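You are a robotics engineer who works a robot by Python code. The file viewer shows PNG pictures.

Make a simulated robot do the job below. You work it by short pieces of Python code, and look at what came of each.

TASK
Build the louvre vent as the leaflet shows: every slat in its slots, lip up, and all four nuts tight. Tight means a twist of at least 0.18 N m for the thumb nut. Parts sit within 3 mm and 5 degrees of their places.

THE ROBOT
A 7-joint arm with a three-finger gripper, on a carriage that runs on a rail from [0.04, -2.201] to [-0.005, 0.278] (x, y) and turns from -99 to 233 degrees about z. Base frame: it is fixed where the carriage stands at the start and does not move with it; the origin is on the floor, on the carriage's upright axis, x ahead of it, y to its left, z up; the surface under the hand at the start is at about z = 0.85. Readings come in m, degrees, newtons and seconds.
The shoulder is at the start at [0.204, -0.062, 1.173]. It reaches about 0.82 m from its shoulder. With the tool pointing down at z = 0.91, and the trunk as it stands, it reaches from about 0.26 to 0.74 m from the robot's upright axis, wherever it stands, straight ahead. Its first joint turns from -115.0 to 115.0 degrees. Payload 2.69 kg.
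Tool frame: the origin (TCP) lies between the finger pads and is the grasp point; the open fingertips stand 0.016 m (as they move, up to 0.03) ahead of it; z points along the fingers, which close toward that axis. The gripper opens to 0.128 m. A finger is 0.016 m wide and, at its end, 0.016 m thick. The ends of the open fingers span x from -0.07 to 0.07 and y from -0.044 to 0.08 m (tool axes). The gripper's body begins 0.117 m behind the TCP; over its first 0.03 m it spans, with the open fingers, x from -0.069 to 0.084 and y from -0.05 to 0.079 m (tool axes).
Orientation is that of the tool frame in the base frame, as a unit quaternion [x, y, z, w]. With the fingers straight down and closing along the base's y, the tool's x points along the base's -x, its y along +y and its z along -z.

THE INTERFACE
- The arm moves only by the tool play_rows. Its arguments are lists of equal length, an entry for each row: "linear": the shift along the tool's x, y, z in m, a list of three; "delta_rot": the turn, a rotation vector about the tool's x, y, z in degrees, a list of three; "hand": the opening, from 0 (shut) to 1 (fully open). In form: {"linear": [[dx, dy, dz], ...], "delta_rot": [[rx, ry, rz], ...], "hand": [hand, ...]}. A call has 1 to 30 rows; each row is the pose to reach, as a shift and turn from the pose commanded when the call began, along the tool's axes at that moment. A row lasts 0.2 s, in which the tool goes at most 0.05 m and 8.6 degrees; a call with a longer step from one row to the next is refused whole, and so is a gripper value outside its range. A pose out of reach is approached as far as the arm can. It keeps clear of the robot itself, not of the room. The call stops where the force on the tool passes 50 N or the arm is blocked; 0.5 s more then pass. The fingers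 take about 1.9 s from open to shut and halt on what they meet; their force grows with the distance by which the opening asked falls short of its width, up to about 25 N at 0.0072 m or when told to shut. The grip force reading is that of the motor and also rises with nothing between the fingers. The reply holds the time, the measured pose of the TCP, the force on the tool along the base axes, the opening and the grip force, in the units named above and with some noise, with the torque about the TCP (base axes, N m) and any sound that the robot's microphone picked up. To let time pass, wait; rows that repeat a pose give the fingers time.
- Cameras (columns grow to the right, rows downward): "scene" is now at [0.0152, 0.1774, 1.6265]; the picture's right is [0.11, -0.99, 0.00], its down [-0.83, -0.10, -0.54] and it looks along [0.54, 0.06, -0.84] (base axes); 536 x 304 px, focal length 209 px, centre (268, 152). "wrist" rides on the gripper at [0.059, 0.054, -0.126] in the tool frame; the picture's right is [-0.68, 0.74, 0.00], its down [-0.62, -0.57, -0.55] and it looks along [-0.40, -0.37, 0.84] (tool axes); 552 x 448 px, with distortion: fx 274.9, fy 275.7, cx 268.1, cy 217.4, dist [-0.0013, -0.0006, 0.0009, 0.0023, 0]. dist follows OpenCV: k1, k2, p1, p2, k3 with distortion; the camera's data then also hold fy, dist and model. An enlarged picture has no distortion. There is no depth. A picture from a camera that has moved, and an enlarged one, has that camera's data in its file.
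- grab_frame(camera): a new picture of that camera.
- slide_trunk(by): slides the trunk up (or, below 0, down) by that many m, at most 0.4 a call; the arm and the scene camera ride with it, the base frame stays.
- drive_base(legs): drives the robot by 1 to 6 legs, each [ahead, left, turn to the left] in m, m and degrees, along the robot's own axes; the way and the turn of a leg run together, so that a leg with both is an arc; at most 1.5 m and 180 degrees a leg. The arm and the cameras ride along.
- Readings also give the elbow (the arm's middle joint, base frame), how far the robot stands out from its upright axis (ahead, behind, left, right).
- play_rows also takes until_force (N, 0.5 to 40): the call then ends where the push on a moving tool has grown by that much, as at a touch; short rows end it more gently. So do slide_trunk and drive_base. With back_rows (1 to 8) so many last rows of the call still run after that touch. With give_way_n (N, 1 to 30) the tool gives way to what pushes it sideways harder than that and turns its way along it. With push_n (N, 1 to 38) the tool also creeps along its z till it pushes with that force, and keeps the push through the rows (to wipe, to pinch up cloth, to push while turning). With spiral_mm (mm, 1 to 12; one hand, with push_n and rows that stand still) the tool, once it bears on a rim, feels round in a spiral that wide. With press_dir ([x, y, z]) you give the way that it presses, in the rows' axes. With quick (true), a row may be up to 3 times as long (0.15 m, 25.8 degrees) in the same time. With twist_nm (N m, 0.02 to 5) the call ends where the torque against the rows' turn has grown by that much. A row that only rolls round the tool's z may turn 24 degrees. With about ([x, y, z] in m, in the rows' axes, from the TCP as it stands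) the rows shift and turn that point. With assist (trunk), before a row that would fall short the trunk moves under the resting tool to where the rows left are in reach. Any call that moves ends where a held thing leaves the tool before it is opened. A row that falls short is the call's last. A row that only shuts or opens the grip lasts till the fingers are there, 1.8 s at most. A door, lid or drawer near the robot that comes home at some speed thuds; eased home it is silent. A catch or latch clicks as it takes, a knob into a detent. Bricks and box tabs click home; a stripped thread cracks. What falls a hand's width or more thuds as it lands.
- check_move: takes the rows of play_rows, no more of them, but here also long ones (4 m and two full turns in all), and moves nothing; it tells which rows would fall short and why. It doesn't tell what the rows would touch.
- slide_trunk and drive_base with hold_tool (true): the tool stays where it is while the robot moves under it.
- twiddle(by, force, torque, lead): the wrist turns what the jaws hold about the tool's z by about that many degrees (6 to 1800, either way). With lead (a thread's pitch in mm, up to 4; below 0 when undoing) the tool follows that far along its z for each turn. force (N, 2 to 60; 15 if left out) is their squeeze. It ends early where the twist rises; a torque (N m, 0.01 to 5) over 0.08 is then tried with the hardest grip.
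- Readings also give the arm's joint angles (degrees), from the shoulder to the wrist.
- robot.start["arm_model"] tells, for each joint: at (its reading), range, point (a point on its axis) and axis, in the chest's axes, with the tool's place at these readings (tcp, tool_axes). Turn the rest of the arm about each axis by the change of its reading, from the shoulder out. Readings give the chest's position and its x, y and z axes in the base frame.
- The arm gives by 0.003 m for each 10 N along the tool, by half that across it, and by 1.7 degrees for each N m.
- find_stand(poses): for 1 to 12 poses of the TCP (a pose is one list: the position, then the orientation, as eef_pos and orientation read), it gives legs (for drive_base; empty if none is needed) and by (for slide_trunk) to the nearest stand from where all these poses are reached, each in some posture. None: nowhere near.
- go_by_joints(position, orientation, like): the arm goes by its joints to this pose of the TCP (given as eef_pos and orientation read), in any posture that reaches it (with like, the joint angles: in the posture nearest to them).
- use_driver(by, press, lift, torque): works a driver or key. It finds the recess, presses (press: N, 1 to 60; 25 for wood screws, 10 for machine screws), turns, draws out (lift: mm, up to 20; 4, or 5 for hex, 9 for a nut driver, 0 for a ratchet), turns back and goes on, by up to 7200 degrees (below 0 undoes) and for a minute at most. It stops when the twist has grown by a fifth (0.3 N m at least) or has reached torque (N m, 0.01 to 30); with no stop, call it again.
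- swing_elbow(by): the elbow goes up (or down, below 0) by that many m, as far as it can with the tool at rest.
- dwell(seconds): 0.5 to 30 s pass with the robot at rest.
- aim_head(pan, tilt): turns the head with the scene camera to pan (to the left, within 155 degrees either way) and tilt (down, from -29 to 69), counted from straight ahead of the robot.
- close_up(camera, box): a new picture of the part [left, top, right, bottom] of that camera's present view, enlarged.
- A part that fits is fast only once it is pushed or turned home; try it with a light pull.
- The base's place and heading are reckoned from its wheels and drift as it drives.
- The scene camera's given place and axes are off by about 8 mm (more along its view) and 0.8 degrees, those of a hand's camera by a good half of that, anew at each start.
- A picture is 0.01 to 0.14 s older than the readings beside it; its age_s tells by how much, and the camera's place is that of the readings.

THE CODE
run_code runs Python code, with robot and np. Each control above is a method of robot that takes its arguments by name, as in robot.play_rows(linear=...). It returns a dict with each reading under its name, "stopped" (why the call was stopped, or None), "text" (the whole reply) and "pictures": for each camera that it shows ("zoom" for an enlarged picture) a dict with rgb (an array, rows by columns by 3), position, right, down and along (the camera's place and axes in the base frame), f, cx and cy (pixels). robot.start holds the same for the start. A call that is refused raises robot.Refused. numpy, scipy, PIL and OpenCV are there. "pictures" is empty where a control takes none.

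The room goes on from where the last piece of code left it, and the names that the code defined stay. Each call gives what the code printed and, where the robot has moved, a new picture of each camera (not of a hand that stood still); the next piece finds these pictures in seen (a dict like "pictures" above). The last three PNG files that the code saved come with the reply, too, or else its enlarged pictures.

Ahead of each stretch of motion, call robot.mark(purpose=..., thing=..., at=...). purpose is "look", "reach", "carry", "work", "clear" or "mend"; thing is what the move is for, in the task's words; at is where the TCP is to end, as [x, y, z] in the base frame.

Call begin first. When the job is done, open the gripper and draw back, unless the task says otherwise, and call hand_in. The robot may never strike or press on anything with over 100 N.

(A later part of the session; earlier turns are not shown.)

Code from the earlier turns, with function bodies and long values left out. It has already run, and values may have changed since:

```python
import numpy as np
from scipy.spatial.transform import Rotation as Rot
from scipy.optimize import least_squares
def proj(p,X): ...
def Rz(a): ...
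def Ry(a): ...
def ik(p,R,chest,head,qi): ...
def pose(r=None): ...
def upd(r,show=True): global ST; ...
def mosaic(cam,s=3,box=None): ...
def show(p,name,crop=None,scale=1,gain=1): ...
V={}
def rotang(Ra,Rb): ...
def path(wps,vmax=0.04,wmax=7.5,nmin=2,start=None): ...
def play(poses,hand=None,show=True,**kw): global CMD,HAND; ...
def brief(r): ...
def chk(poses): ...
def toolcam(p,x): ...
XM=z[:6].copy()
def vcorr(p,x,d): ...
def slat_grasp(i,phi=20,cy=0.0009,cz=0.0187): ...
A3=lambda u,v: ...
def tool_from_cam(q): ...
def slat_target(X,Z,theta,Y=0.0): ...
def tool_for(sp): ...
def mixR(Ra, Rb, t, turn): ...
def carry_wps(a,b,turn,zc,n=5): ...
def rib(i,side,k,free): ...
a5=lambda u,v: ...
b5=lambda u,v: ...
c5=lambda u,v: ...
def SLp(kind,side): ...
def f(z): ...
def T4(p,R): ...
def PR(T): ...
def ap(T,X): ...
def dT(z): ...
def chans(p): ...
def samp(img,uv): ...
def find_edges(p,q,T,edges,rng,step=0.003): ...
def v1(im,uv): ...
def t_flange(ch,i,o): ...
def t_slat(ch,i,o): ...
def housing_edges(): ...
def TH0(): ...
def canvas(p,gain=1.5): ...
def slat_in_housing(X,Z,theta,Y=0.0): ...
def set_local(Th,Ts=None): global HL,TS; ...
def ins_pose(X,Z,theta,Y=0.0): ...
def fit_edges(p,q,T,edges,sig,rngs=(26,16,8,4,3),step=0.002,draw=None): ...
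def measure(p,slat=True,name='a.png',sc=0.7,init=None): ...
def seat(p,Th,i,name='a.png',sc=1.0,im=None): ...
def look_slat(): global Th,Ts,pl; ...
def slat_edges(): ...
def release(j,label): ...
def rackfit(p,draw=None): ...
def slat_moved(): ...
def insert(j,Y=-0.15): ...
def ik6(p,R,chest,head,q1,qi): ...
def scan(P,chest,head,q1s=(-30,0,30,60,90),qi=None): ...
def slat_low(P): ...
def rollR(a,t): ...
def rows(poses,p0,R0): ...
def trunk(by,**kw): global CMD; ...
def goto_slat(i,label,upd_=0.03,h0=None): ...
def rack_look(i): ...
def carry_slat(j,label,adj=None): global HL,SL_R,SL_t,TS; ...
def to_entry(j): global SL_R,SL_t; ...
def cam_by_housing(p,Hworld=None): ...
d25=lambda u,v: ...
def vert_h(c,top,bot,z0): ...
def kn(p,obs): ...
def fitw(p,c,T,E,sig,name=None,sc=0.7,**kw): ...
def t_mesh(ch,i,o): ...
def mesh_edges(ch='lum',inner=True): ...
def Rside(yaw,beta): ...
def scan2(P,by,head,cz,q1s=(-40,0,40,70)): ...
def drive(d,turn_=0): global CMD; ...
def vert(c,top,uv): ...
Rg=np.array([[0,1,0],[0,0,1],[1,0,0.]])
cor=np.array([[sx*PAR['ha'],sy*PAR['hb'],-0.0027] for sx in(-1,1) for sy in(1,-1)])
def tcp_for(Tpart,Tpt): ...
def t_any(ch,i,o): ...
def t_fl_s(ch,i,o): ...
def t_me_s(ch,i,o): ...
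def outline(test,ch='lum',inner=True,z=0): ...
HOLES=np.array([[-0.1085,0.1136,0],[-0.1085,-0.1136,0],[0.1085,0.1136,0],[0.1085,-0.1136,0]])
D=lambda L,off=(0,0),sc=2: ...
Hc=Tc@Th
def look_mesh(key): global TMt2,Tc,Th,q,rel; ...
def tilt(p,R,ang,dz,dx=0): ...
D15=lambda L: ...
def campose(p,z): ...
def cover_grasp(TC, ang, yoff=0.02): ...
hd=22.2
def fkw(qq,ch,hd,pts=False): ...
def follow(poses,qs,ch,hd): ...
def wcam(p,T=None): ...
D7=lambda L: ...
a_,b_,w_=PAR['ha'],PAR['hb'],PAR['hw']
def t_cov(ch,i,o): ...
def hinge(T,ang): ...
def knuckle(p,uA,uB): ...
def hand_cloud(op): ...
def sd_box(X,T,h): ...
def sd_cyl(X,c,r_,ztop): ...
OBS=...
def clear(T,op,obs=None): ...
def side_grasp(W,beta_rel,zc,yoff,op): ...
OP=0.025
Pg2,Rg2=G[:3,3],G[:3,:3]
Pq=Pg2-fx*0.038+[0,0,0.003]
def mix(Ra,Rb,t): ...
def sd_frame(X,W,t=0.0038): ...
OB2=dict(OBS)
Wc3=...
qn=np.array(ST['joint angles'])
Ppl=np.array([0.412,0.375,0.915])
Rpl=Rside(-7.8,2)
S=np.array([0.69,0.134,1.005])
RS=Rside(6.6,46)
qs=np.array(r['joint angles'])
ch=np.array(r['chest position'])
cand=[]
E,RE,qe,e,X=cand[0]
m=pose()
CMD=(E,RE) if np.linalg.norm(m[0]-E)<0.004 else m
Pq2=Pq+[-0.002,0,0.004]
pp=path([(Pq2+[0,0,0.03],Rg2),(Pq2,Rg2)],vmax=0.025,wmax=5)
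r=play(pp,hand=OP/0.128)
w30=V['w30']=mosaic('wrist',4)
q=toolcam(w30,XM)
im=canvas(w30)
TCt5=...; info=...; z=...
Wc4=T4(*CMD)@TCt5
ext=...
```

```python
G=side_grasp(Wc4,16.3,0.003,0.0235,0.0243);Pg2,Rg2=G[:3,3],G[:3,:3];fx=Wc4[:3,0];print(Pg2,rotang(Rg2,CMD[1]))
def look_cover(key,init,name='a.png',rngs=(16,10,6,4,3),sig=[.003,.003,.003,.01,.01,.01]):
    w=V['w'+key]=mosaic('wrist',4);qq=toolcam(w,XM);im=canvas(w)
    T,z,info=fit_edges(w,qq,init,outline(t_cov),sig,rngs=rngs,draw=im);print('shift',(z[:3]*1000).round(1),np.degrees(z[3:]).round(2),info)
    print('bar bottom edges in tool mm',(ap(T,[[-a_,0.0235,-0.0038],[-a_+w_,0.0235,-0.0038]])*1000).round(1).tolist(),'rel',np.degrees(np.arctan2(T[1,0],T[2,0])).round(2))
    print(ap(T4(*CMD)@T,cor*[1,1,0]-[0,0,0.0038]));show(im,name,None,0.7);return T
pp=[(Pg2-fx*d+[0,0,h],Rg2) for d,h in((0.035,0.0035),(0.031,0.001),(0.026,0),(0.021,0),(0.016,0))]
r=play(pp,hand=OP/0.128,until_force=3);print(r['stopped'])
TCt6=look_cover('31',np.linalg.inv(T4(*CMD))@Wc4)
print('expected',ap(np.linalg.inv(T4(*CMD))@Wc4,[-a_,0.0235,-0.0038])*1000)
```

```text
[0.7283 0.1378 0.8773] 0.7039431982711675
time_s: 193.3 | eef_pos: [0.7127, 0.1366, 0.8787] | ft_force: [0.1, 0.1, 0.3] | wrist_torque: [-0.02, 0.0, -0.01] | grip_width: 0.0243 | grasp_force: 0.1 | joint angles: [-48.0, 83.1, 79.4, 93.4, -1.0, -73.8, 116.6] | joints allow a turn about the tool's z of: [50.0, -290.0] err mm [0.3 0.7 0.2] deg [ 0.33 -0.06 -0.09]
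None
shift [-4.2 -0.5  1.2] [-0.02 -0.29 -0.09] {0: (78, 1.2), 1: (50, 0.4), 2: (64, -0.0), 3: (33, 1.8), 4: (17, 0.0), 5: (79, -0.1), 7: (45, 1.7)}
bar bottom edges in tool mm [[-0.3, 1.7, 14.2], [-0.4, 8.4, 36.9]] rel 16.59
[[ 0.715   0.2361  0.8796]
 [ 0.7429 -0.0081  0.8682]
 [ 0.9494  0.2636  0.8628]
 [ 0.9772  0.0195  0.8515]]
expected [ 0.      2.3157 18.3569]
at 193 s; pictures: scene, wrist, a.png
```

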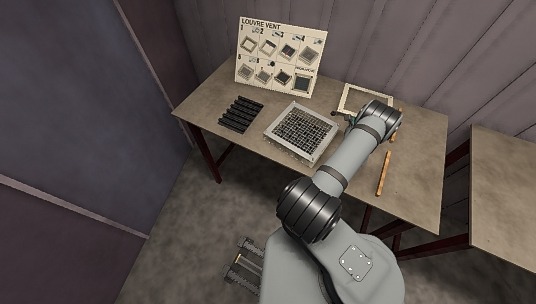

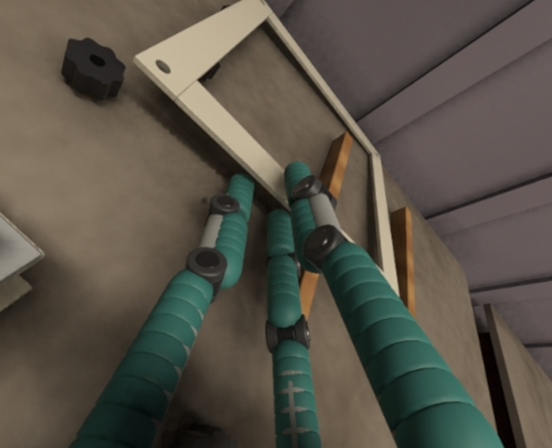

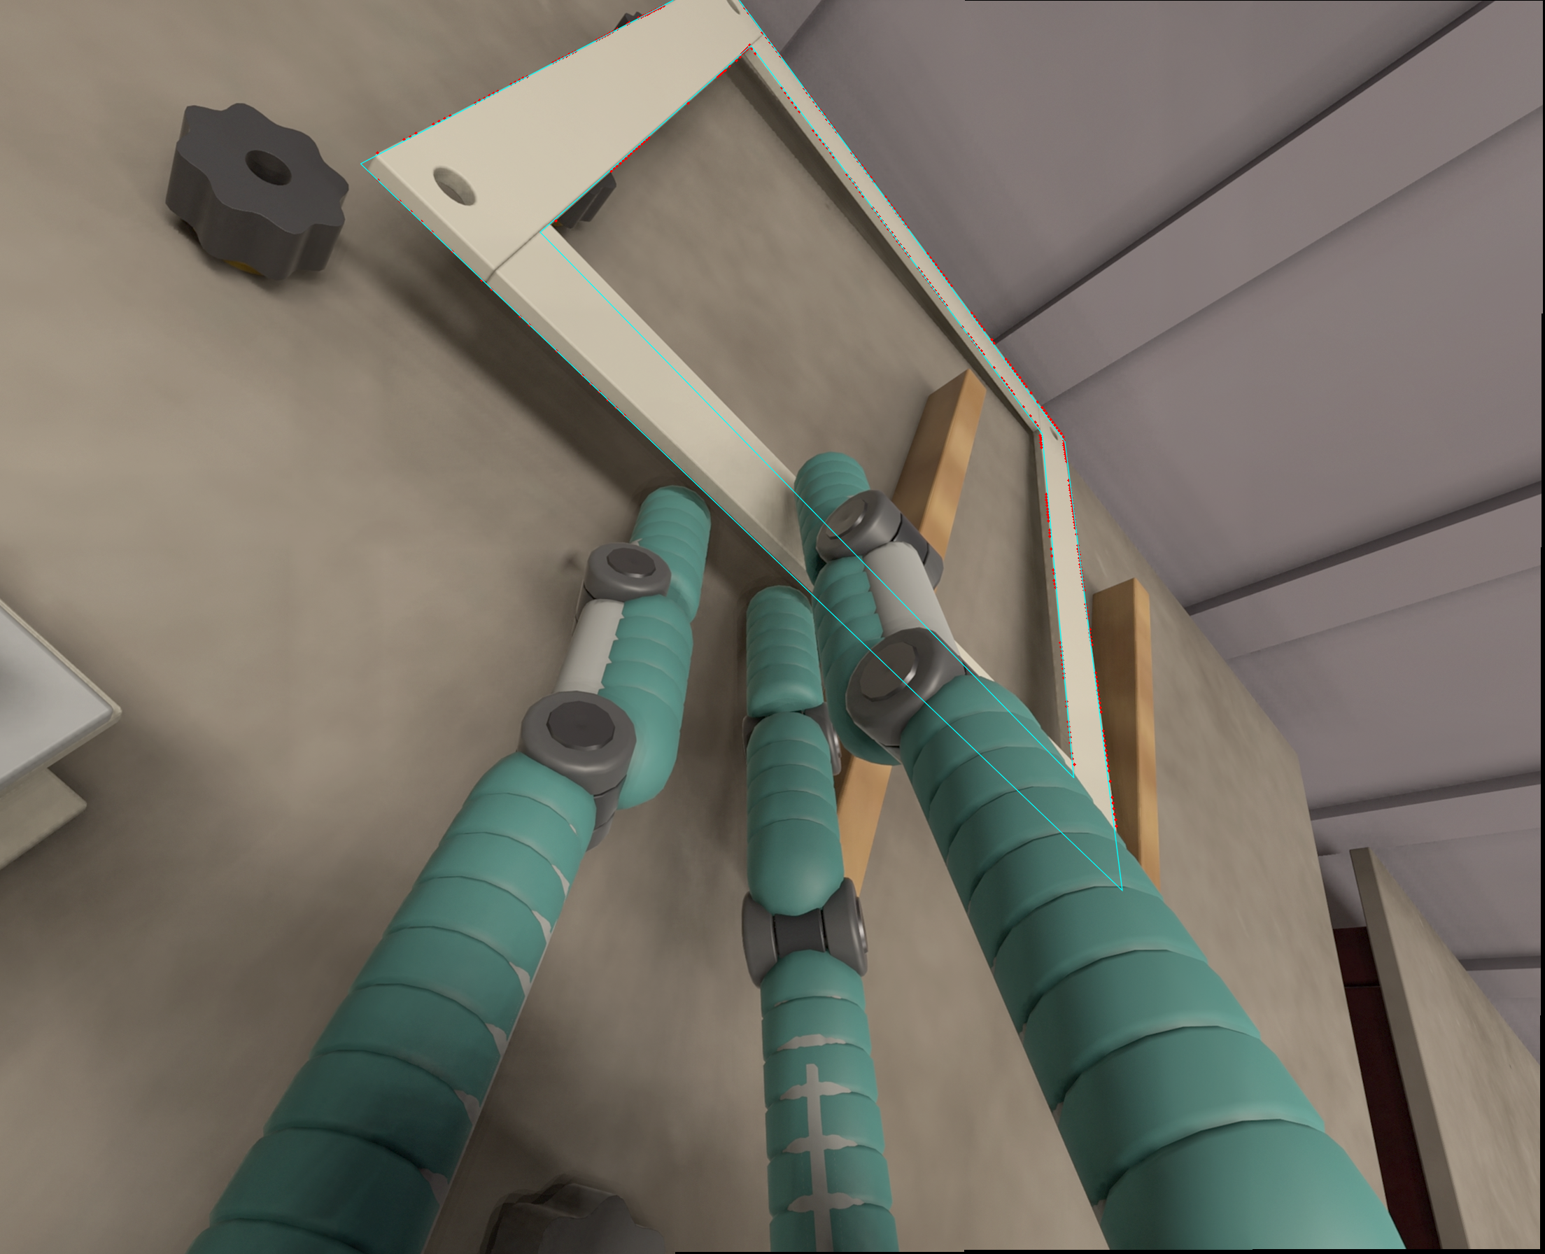

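```python
TH=0.0038
def cover_side_edges():
    E=outline(t_cov)
    E[4]=((-a_,-b_,-TH),(-a_,b_,-TH),(1,0,0),'lum',t_cov)   # near outer: lower edge is the silhouette
    return [E[k] for k in (0,1,4,5,6,7)]+[E[2]]
def look_cover(key,init,name='a.png',rngs=(16,10,6,4,3),sig=[.003,.003,.003,.01,.01,.01],new=True):
    w=V['w'+key]=mosaic('wrist',4) if new else V['w'+key];qq=toolcam(w,XM);im=canvas(w)
    T,z,info=fit_edges(w,qq,init,cover_side_edges(),sig,rngs=rngs,draw=im);print('shift',(z[:3]*1000).round(1),np.degrees(z[3:]).round(2),info)
    print('bar bottom edges in tool mm',(ap(T,[[-a_,0.0235,-TH],[-a_+w_,0.0235,-TH]])*1000).round(1).tolist(),'rel',np.degrees(np.arctan2(T[1,0],T[2,0])).round(2))
    print(ap(T4(*CMD)@T,cor*[1,1,0]-[0,0,TH]))
    if name: show(im,name,None,0.7)
    return T
TCt6=look_cover('31',np.linalg.inv(T4(*CMD))@Wc4,new=False,rngs=(10,6,4,3))
```

```text
shift [ 1.2 -0.1  0.6] [-0.27  0.03 -0.1 ] {0: (33, 0.7), 1: (68, -0.0), 2: (26, -0.0), 3: (78, 0.8), 4: (26, -0.2), 5: (51, 0.6), 6: (66, 1.2)}
bar bottom edges in tool mm [[0.0, 3.2, 19.4], [0.0, 9.8, 42.1]] rel 16.27
[[ 0.7202  0.2372  0.8788]
 [ 0.7482 -0.0071  0.8685]
 [ 0.9545  0.2647  0.8607]
 [ 0.9824  0.0205  0.8504]]
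at 193 s; pictures: a.png
```

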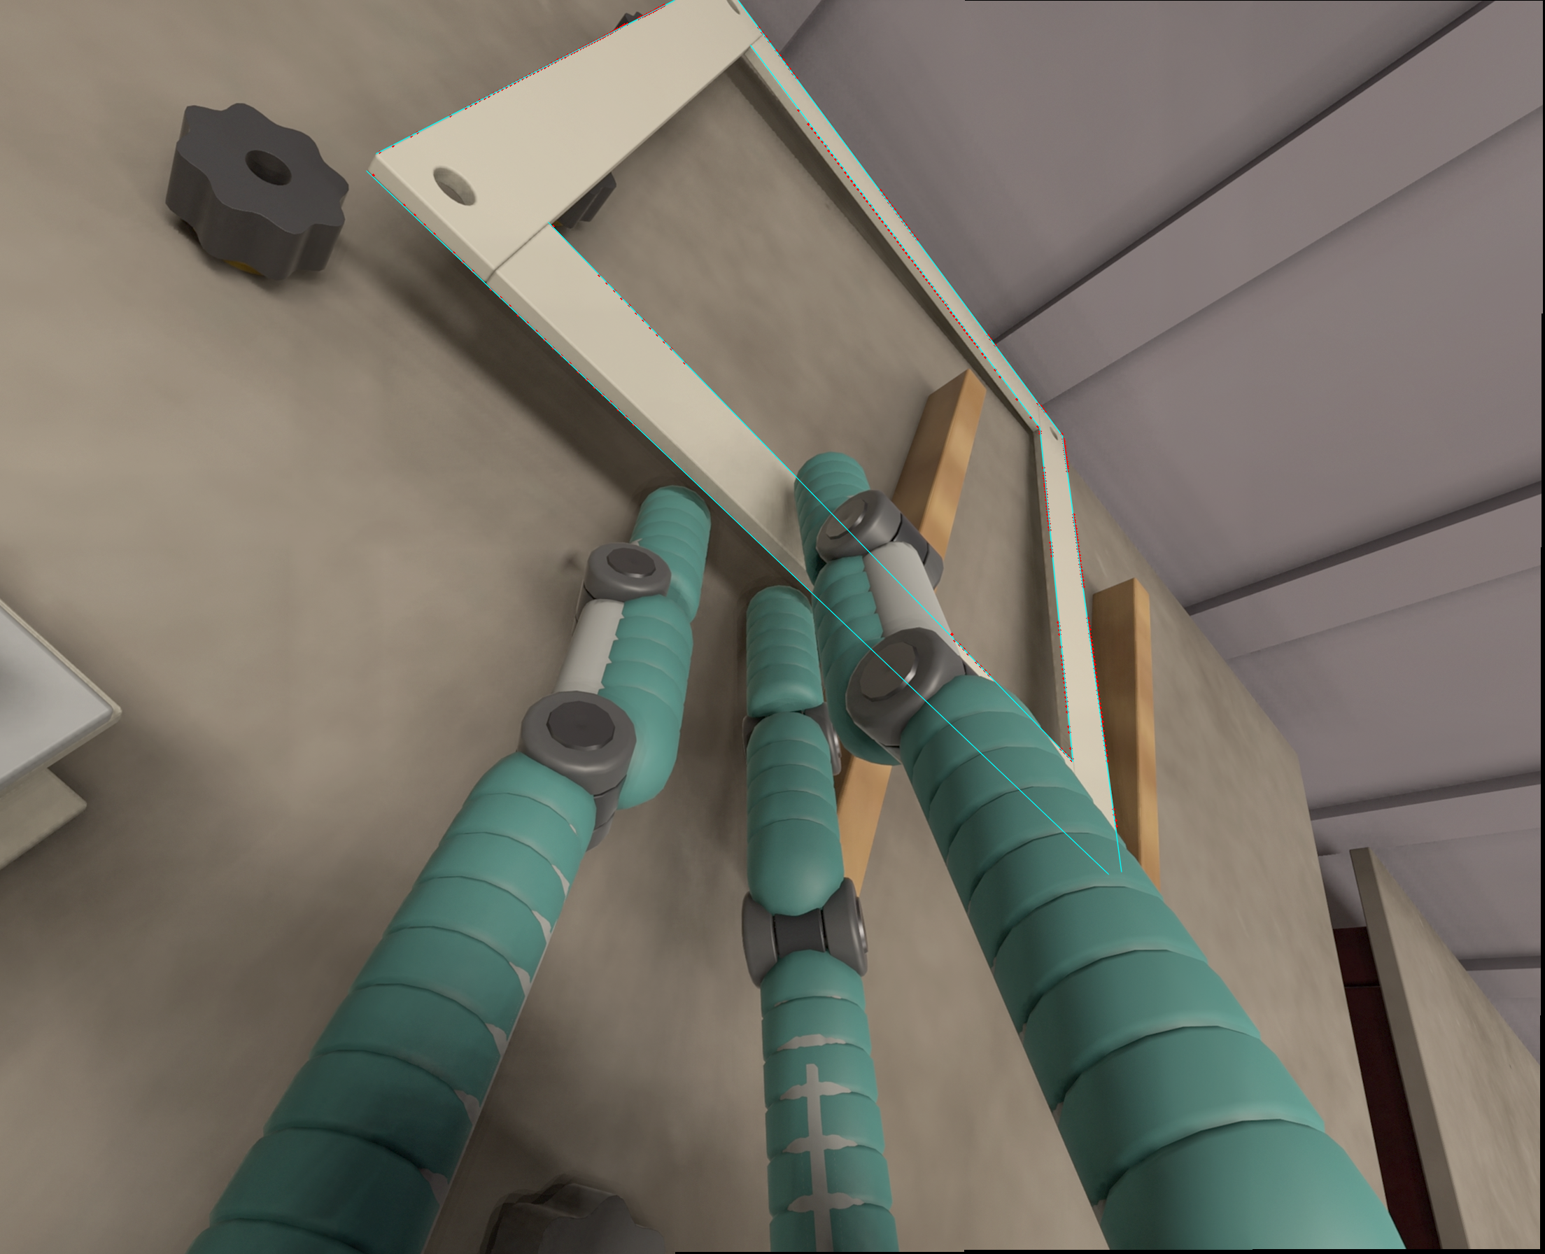

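```python
p0,R0=CMD
pp=[(p0+fx*d+[0,0,h],R0) for d,h in((0.004,-0.0002),(0.008,-0.0004),(0.012,-0.0004),(0.015,-0.0003),(0.0178,-0.0002))]
r=play(pp,hand=OP/0.128,until_force=3.5);print(r['stopped'])
TCt7=look_cover('32',np.linalg.inv(T4(*CMD))@T4(p0,R0)@TCt6)
```

```text
time_s: 195.1 | eef_pos: [0.7294, 0.1368, 0.8788] | ft_force: [0.2, -0.8, 1.3] | wrist_torque: [-0.06, -0.08, -0.04] | grip_width: 0.0243 | grasp_force: 0.0 | joint angles: [-45.8, 80.1, 80.3, 90.1, -1.5, -71.1, 116.4] | joints allow a turn about the tool's z of: [50.0, -290.0] | stopped in row 5: the force on the tool changed by as much as was asked; the commanded pose now lies on the row's line, as far along as the tool got err mm [-0.6 -1.2  1.9] deg [ 0.09 -0.19 -0.16]
stopped in row 5: the force on the tool changed by as much as was asked; the commanded pose now lies on the row's line, as far along as the tool got
shift [1.6 0.3 1.4] [ 0.15 -0.03 -0.36] {0: (83, 0.9), 1: (55, 0.0), 2: (29, -0.0), 3: (73, 0.7), 4: (17, -0.3), 5: (43, 0.6), 6: (87, 1.0)}
bar bottom edges in tool mm [[2.2, -1.3, 4.9], [2.1, 5.2, 27.6]] rel 16.1
[[ 0.7226  0.2384  0.8803]
 [ 0.7489 -0.0059  0.8695]
 [ 0.957   0.2645  0.8623]
 [ 0.9834  0.0201  0.8515]]
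at 195 s; pictures: scene, wrist, a.png
```

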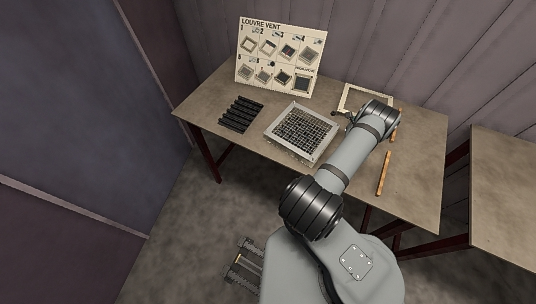

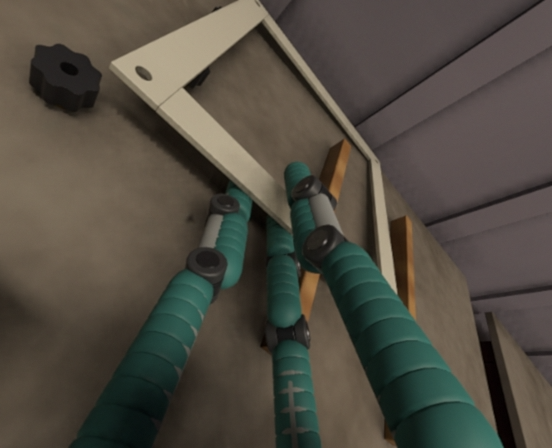

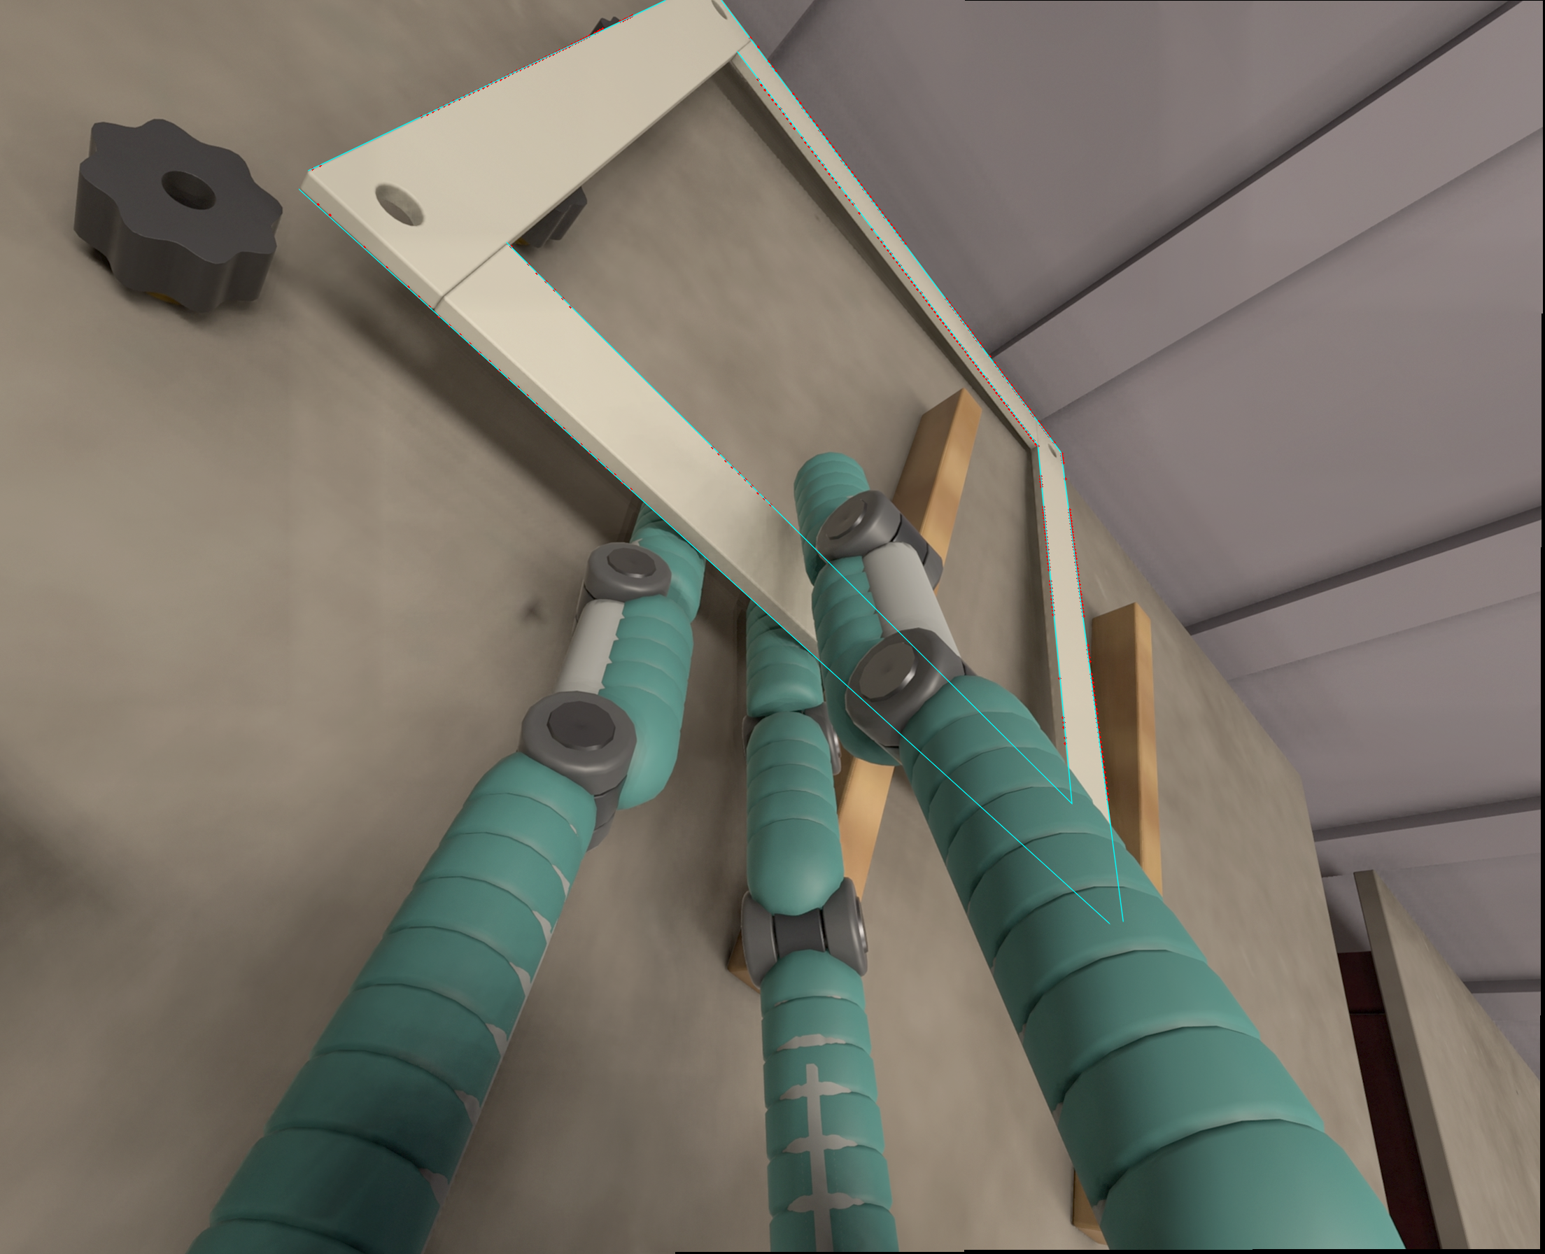

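```python
p0,R0=CMD
wps=[(p0+[-0.001,0,0.014],mix(R0,Rside(6.2,12),0.35)),(p0+[-0.003,0,0.032],Rside(6.2,12)),(p0+[-0.008,0,0.05],Rside(6.2,7))]
pp=path(wps,vmax=0.008,wmax=2)
cl=[clear(T4(p,R),0.011) for p,R in pp];print([min((v[0],k) for k,v in c_.items()) for c_ in cl],chk(pp))
r=play([CMD],hand=0.0)
robot.mark(purpose='carry',thing='cover frame',at=[0.412,0.375,0.918])
r=play(pp,hand=0.0);print(r['stopped'])
Tflat=T4([-0.0213,0.0045,0.005+a_],Rg)
w33=V['w33']=mosaic('wrist',4);show(w33,'b.png',None,0.7)
```

```text
[(5.1, 'nut1'), (8.1, 'nut1'), (11.5, 'nut1'), (13.6, 'nut1'), (15.3, 'nut1'), (17.1, 'nut1'), (19.4, 'nut1'), (20.1, 'battenM'), (20.3, 'battenM'), (20.4, 'battenM')] every row is in reach
time_s: 196.0 | eef_pos: [0.7283, 0.1363, 0.8766] | ft_force: [1.3, -0.4, -0.1] | mean force: [1.13, -0.53, 1.09] | wrist_torque: [-0.01, -0.58, -0.08] | grip_width: 0.0185 | grasp_force: 24.7 | joint angles: [-46.2, 80.6, 81.2, 89.5, -0.8, -72.8, 116.7] | joints allow a turn about the tool's z of: [50.0, -290.0] err mm [-1.1 -0.5 -2.2] deg [ 0.21 -0.86 -0.11]
time_s: 199.1 | eef_pos: [0.7192, 0.1381, 0.9274] | ft_force: [0.0, -0.5, -6.0] | wrist_torque: [0.05, 0.79, 0.03] | grip_width: 0.0109 | grasp_force: 24.6 | joint angles: [-53.9, 88.6, 82.5, 89.1, 7.0, -89.0, 118.7] | joints allow a turn about the tool's z of: [50.0, -290.0] err mm [-2.2  1.3 -1.4] deg [-0.26  0.28  0.08]
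None
at 199 s; pictures: scene, wrist, b.png
```

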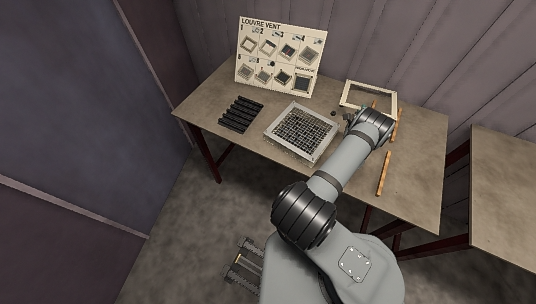

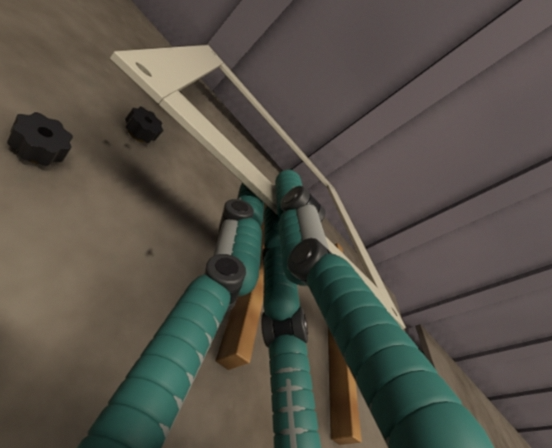

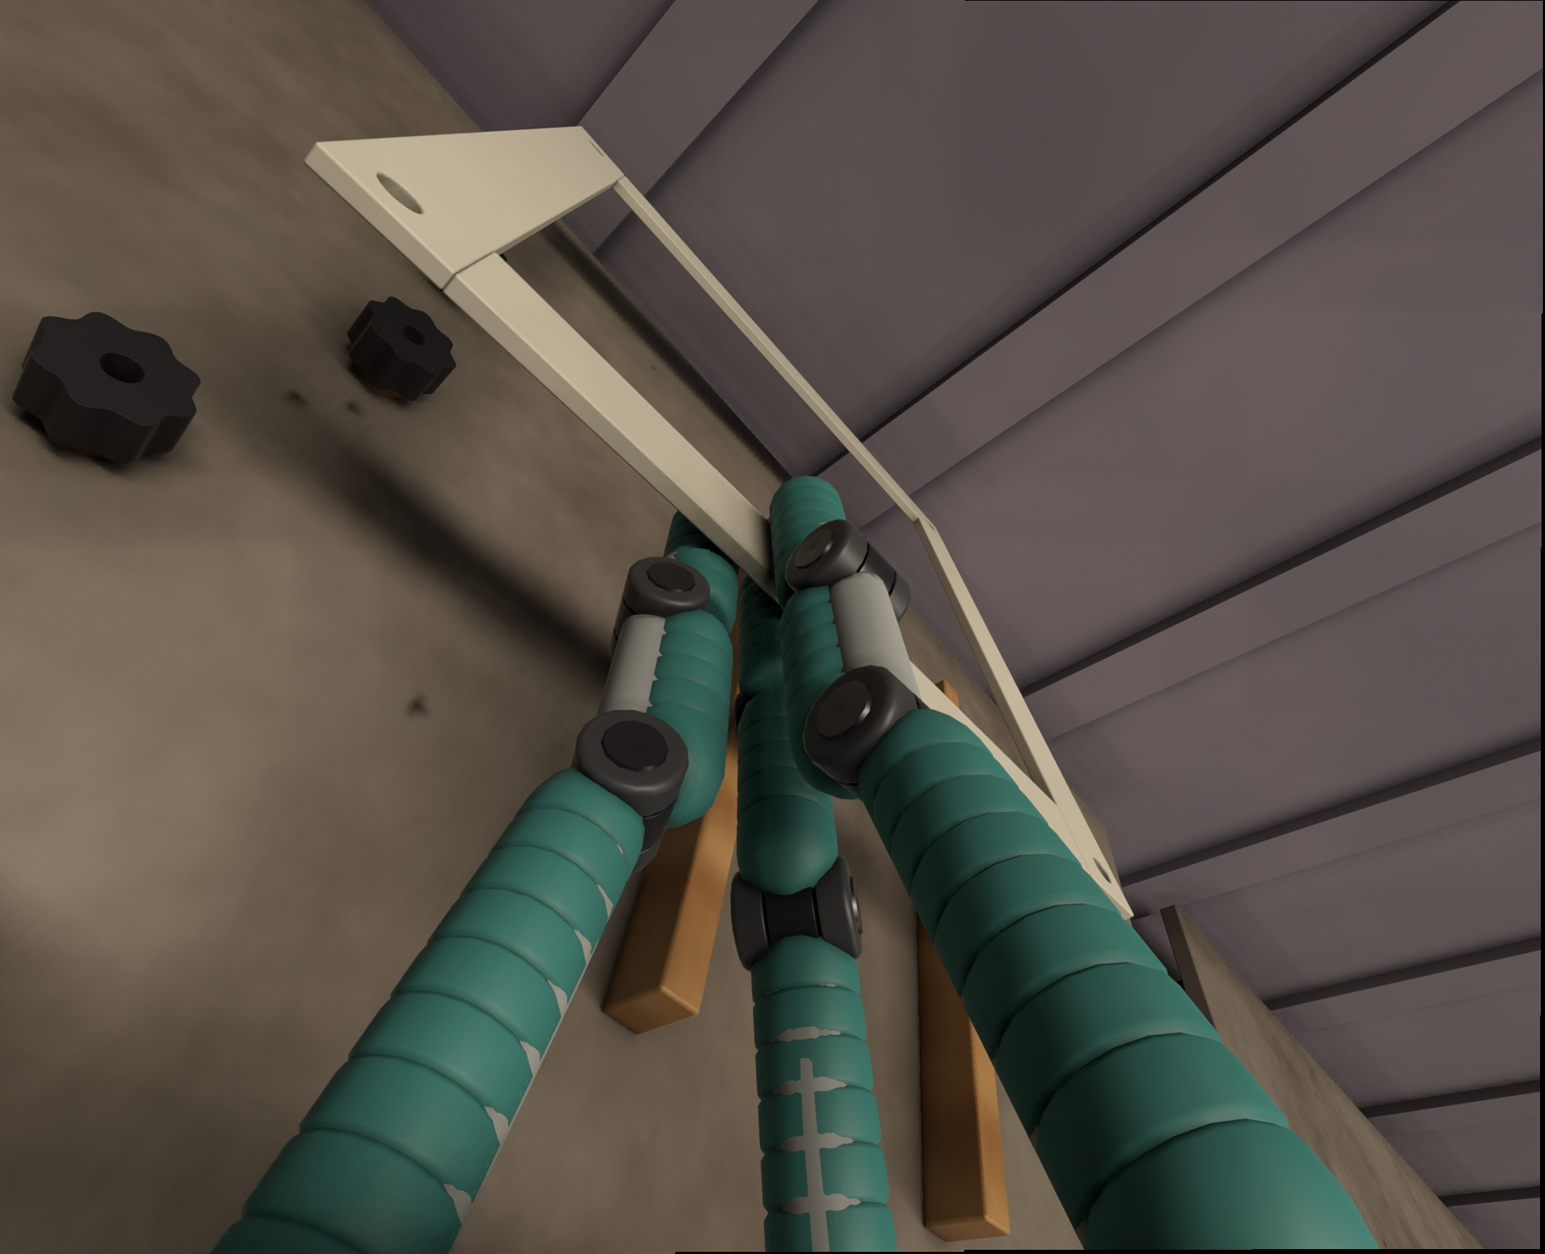

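```python
q=toolcam(w33,XM)
pts3=np.array([[-a_,b_,0],[a_,b_,0],[-a_,b_,-TH],[-a_+w_,b_-w_,0],HOLES[0],HOLES[1],HOLES[2]])
uv=D7([(317,143),(582,126),(305,160),(499,254),(400,193),(1102,869),(597,148)])
s_=least_squares(lambda z:(proj(q,ap(Tflat@dT(z),pts3))-uv).ravel(),np.zeros(6),x_scale=0.001);print(s_.fun.round(1))
TCh=look_cover('33',Tflat@dT(s_.x),new=False,rngs=(6,4,3));print(TCh)
Tt=tcp_for(Hc@T4([0,0,0.072],Ry(3.4)),TCh);Pov,Rov=Tt[:3,3],Tt[:3,:3];print(Pov)
p0,R0=CMD
wps=[(np.array([0.69,0.14,0.965]),mix(R0,Rside(4,2),0.9)),(np.array([0.56,0.16,0.975]),mix(Rside(4,2),Rov,0.35)),(np.array([0.45,0.25,0.975]),mix(Rside(4,2),Rov,0.85)),(Pov,Rov)]
pp=path(wps,vmax=0.022,wmax=2.5);print(len(pp),chk(pp))
OB3=dict(OBS);OB3['leaflet']=lambda X:sd_box(X,T4([0.735+0.03,0.55,1.0],Rz(9.2)),[0.03,0.165,0.16])
edge=np.vstack([np.linspace(cor[i]*[1,1,0],cor[j]*[1,1,0],30) for i,j in((0,1),(1,3),(3,2),(2,0))])-[0,0,TH]
for p,R in pp[::2]:
    X=ap(T4(p,R)@TCh,edge);c_=clear(T4(p,R),0.011,OB3);print(p.round(3),'low',X[:,2].min().round(3),'leaflet',OB3['leaflet'](X).min().round(3),'hand',min((v[0],k) for k,v in c_.items()))
```

```text
[ 3.  -0.9  0.   0.5 -0.3  4.6 -4.5 -3.9  1.  -1.5  0.7  1.8 -1.  -1.1]
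shift [ 1.   0.5 -0.2] [-0.06  0.01  0.04] {0: (104, 0.7), 1: (79, 0.1), 2: (30, -0.5), 3: (107, 1.1), 4: (52, -0.5), 5: (51, 0.5), 6: (88, 1.4)}
bar bottom edges in tool mm [[2.7, 2.8, 3.3], [2.8, 2.0, 26.9]] rel -2.0
[[ 0.7136  0.2387  0.9318]
 [ 0.7411 -0.0057  0.9303]
 [ 0.9457  0.2651  0.8947]
 [ 0.9733  0.0207  0.8933]]
[[ 0.0049  1.     -0.0052 -0.0203]
 [-0.035   0.0054  0.9994  0.0023]
 [ 0.9994 -0.0047  0.035   0.1218]
 [ 0.      0.      0.      1.    ]]
[0.4105 0.3716 0.968 ]
23 every row is in reach
[0.718 0.137 0.934] low 0.901 leaflet 0.137 hand (24.2, 'battenM')
[0.694 0.14  0.964] low 0.945 leaflet 0.134 hand (42.7, 'battenM')
[0.656 0.144 0.97 ] low 0.954 leaflet 0.13 hand (49.7, 'battenM')
[0.61  0.15  0.974] low 0.959 leaflet 0.126 hand (47.0, 'studs')
[0.567 0.158 0.975] low 0.961 leaflet 0.121 hand (50.0, 'studs')
[0.529 0.174 0.975] low 0.962 leaflet 0.112 hand (35.3, 'studs')
[0.491 0.201 0.975] low 0.963 leaflet 0.097 hand (34.1, 'studs')
[0.461 0.234 0.975] low 0.963 leaflet 0.086 hand (44.2, 'studs')
[0.44  0.268 0.975] low 0.963 leaflet 0.082 hand (45.4, 'studs')
[0.424 0.307 0.973] low 0.961 leaflet 0.087 hand (52.4, 'housing')
[0.413 0.35  0.97 ] low 0.958 leaflet 0.09 hand (49.5, 'housing')
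[0.41  0.372 0.968] low 0.957 leaflet 0.09 hand (48.7, 'housing')
at 199 s; pictures: scene, wrist, a.png
```

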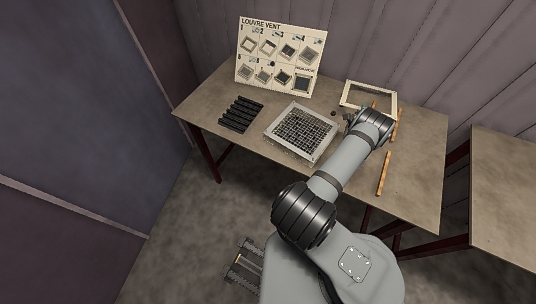

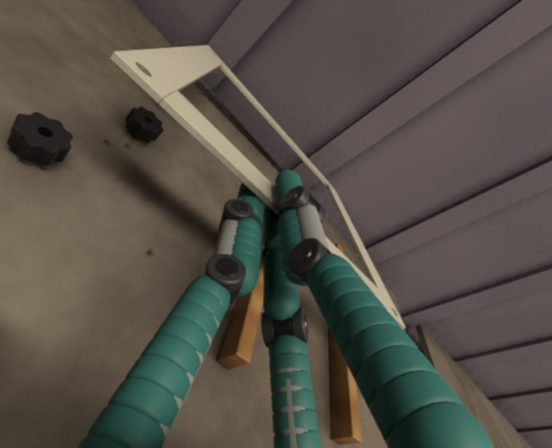

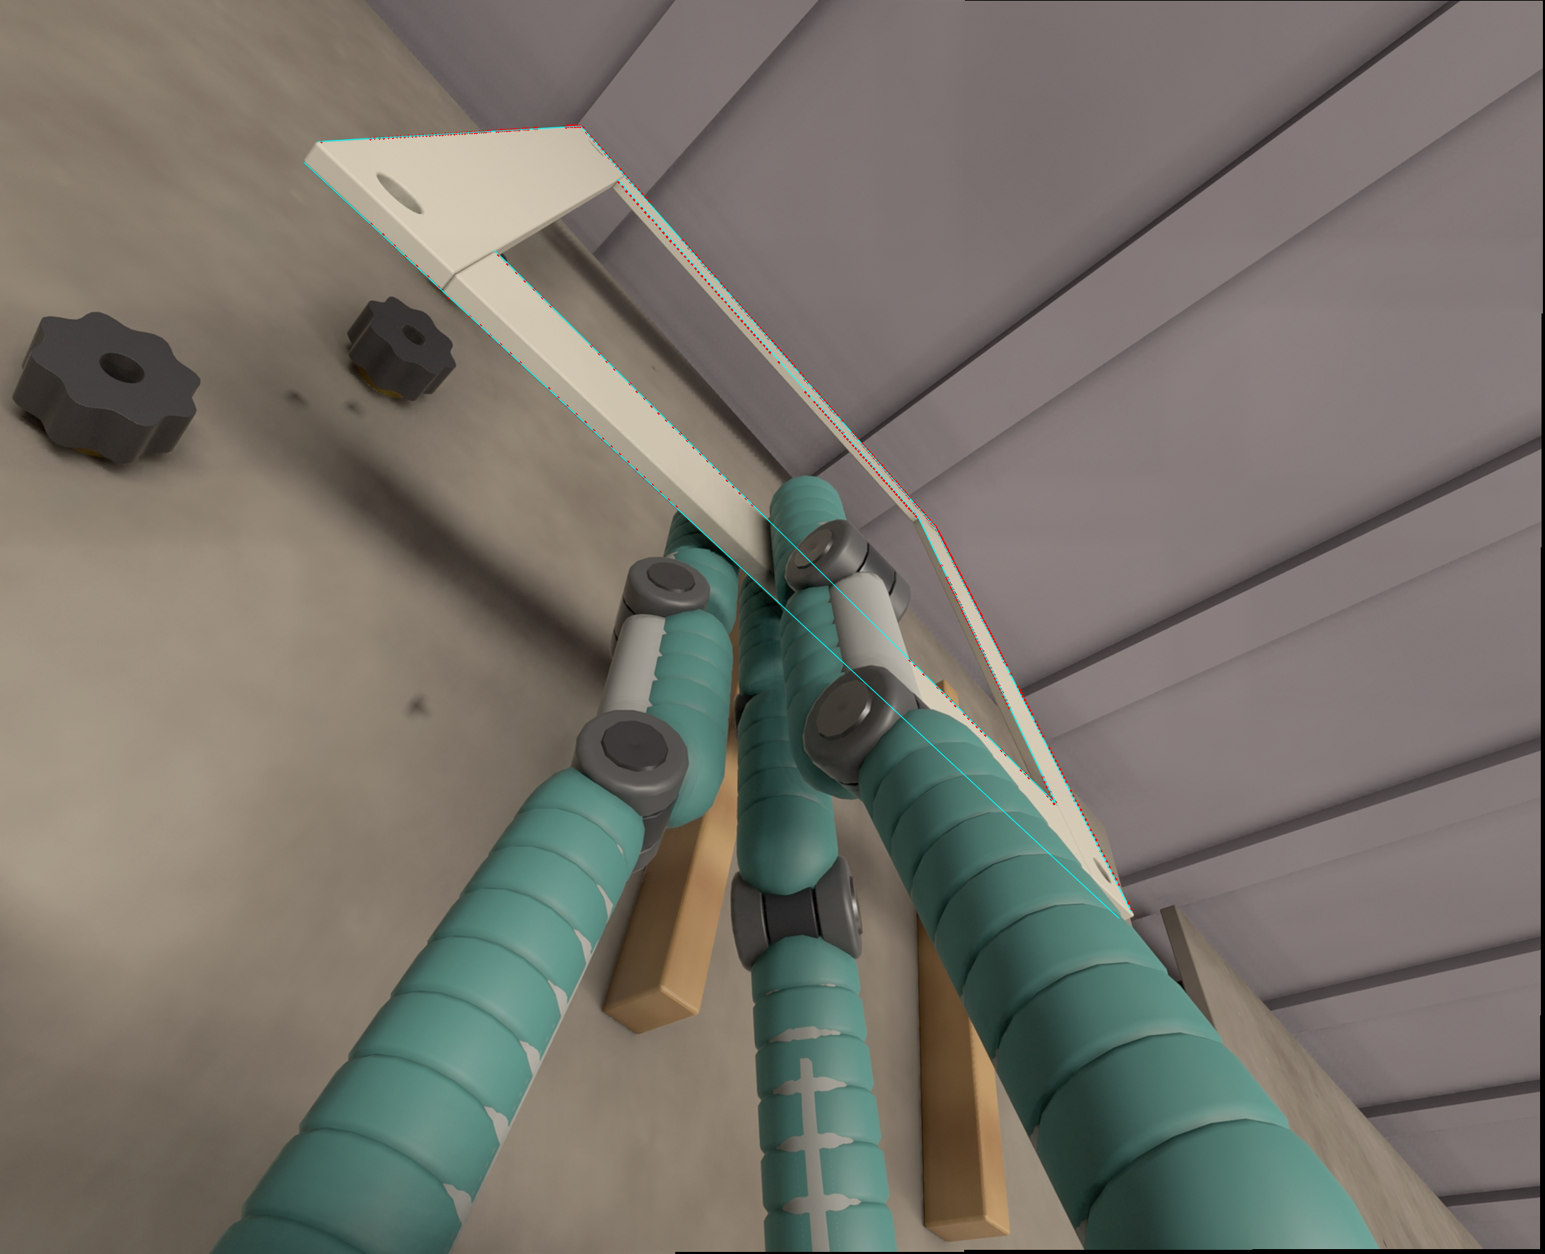

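```python
r=play(pp,hand=0.0);print(r['stopped'])
TCh2=look_cover('34',TCh,rngs=(12,8,4,3),name='a.png')
s34=V['s34']=mosaic('scene',6,(250,60,400,180));show(s34,'b.png',None,1.7)
```

```text
time_s: 202.8 | eef_pos: [0.4637, 0.226, 0.9703] | ft_force: [-1.1, 1.5, -6.2] | wrist_torque: [0.23, 0.77, 0.02] | grip_width: 0.0109 | grasp_force: 25.1 | joint angles: [-111.5, 109.6, 80.1, 115.2, 75.1, -126.3, 142.5] | joints allow a turn about the tool's z of: [0.0, -350.0] | the upper arm leant on something, up to 46 N | hardest press of base, trunk or arm so far: 41 N | stops so far: 1 | stopped in row 17: the arm was blocked (upper arm on the robot's body); the commanded pose is now the measured one err mm [  53.2 -145.6    2.3] deg [0.66 0.69 2.52]
stopped in row 17: the arm was blocked (upper arm on the robot's body); the commanded pose is now the measured one
shift [-0.  -0.2 -0.1] [ 0.07  0.1  -0.01] {0: (114, 0.8), 1: (45, 0.1), 2: (30, -0.4), 3: (87, 1.3), 4: (57, -0.6), 5: (79, 0.6), 6: (79, 1.0)}
bar bottom edges in tool mm [[2.6, 2.9, 3.3], [2.7, 2.1, 26.9]] rel -2.11
[[0.4765 0.3273 0.9741]
 [0.4537 0.0823 0.9716]
 [0.7115 0.3056 0.9566]
 [0.6886 0.0606 0.9542]]
at 203 s; hardest press of base, trunk or arm so far: 41 N; pictures: scene, wrist, a.png, b.png
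```

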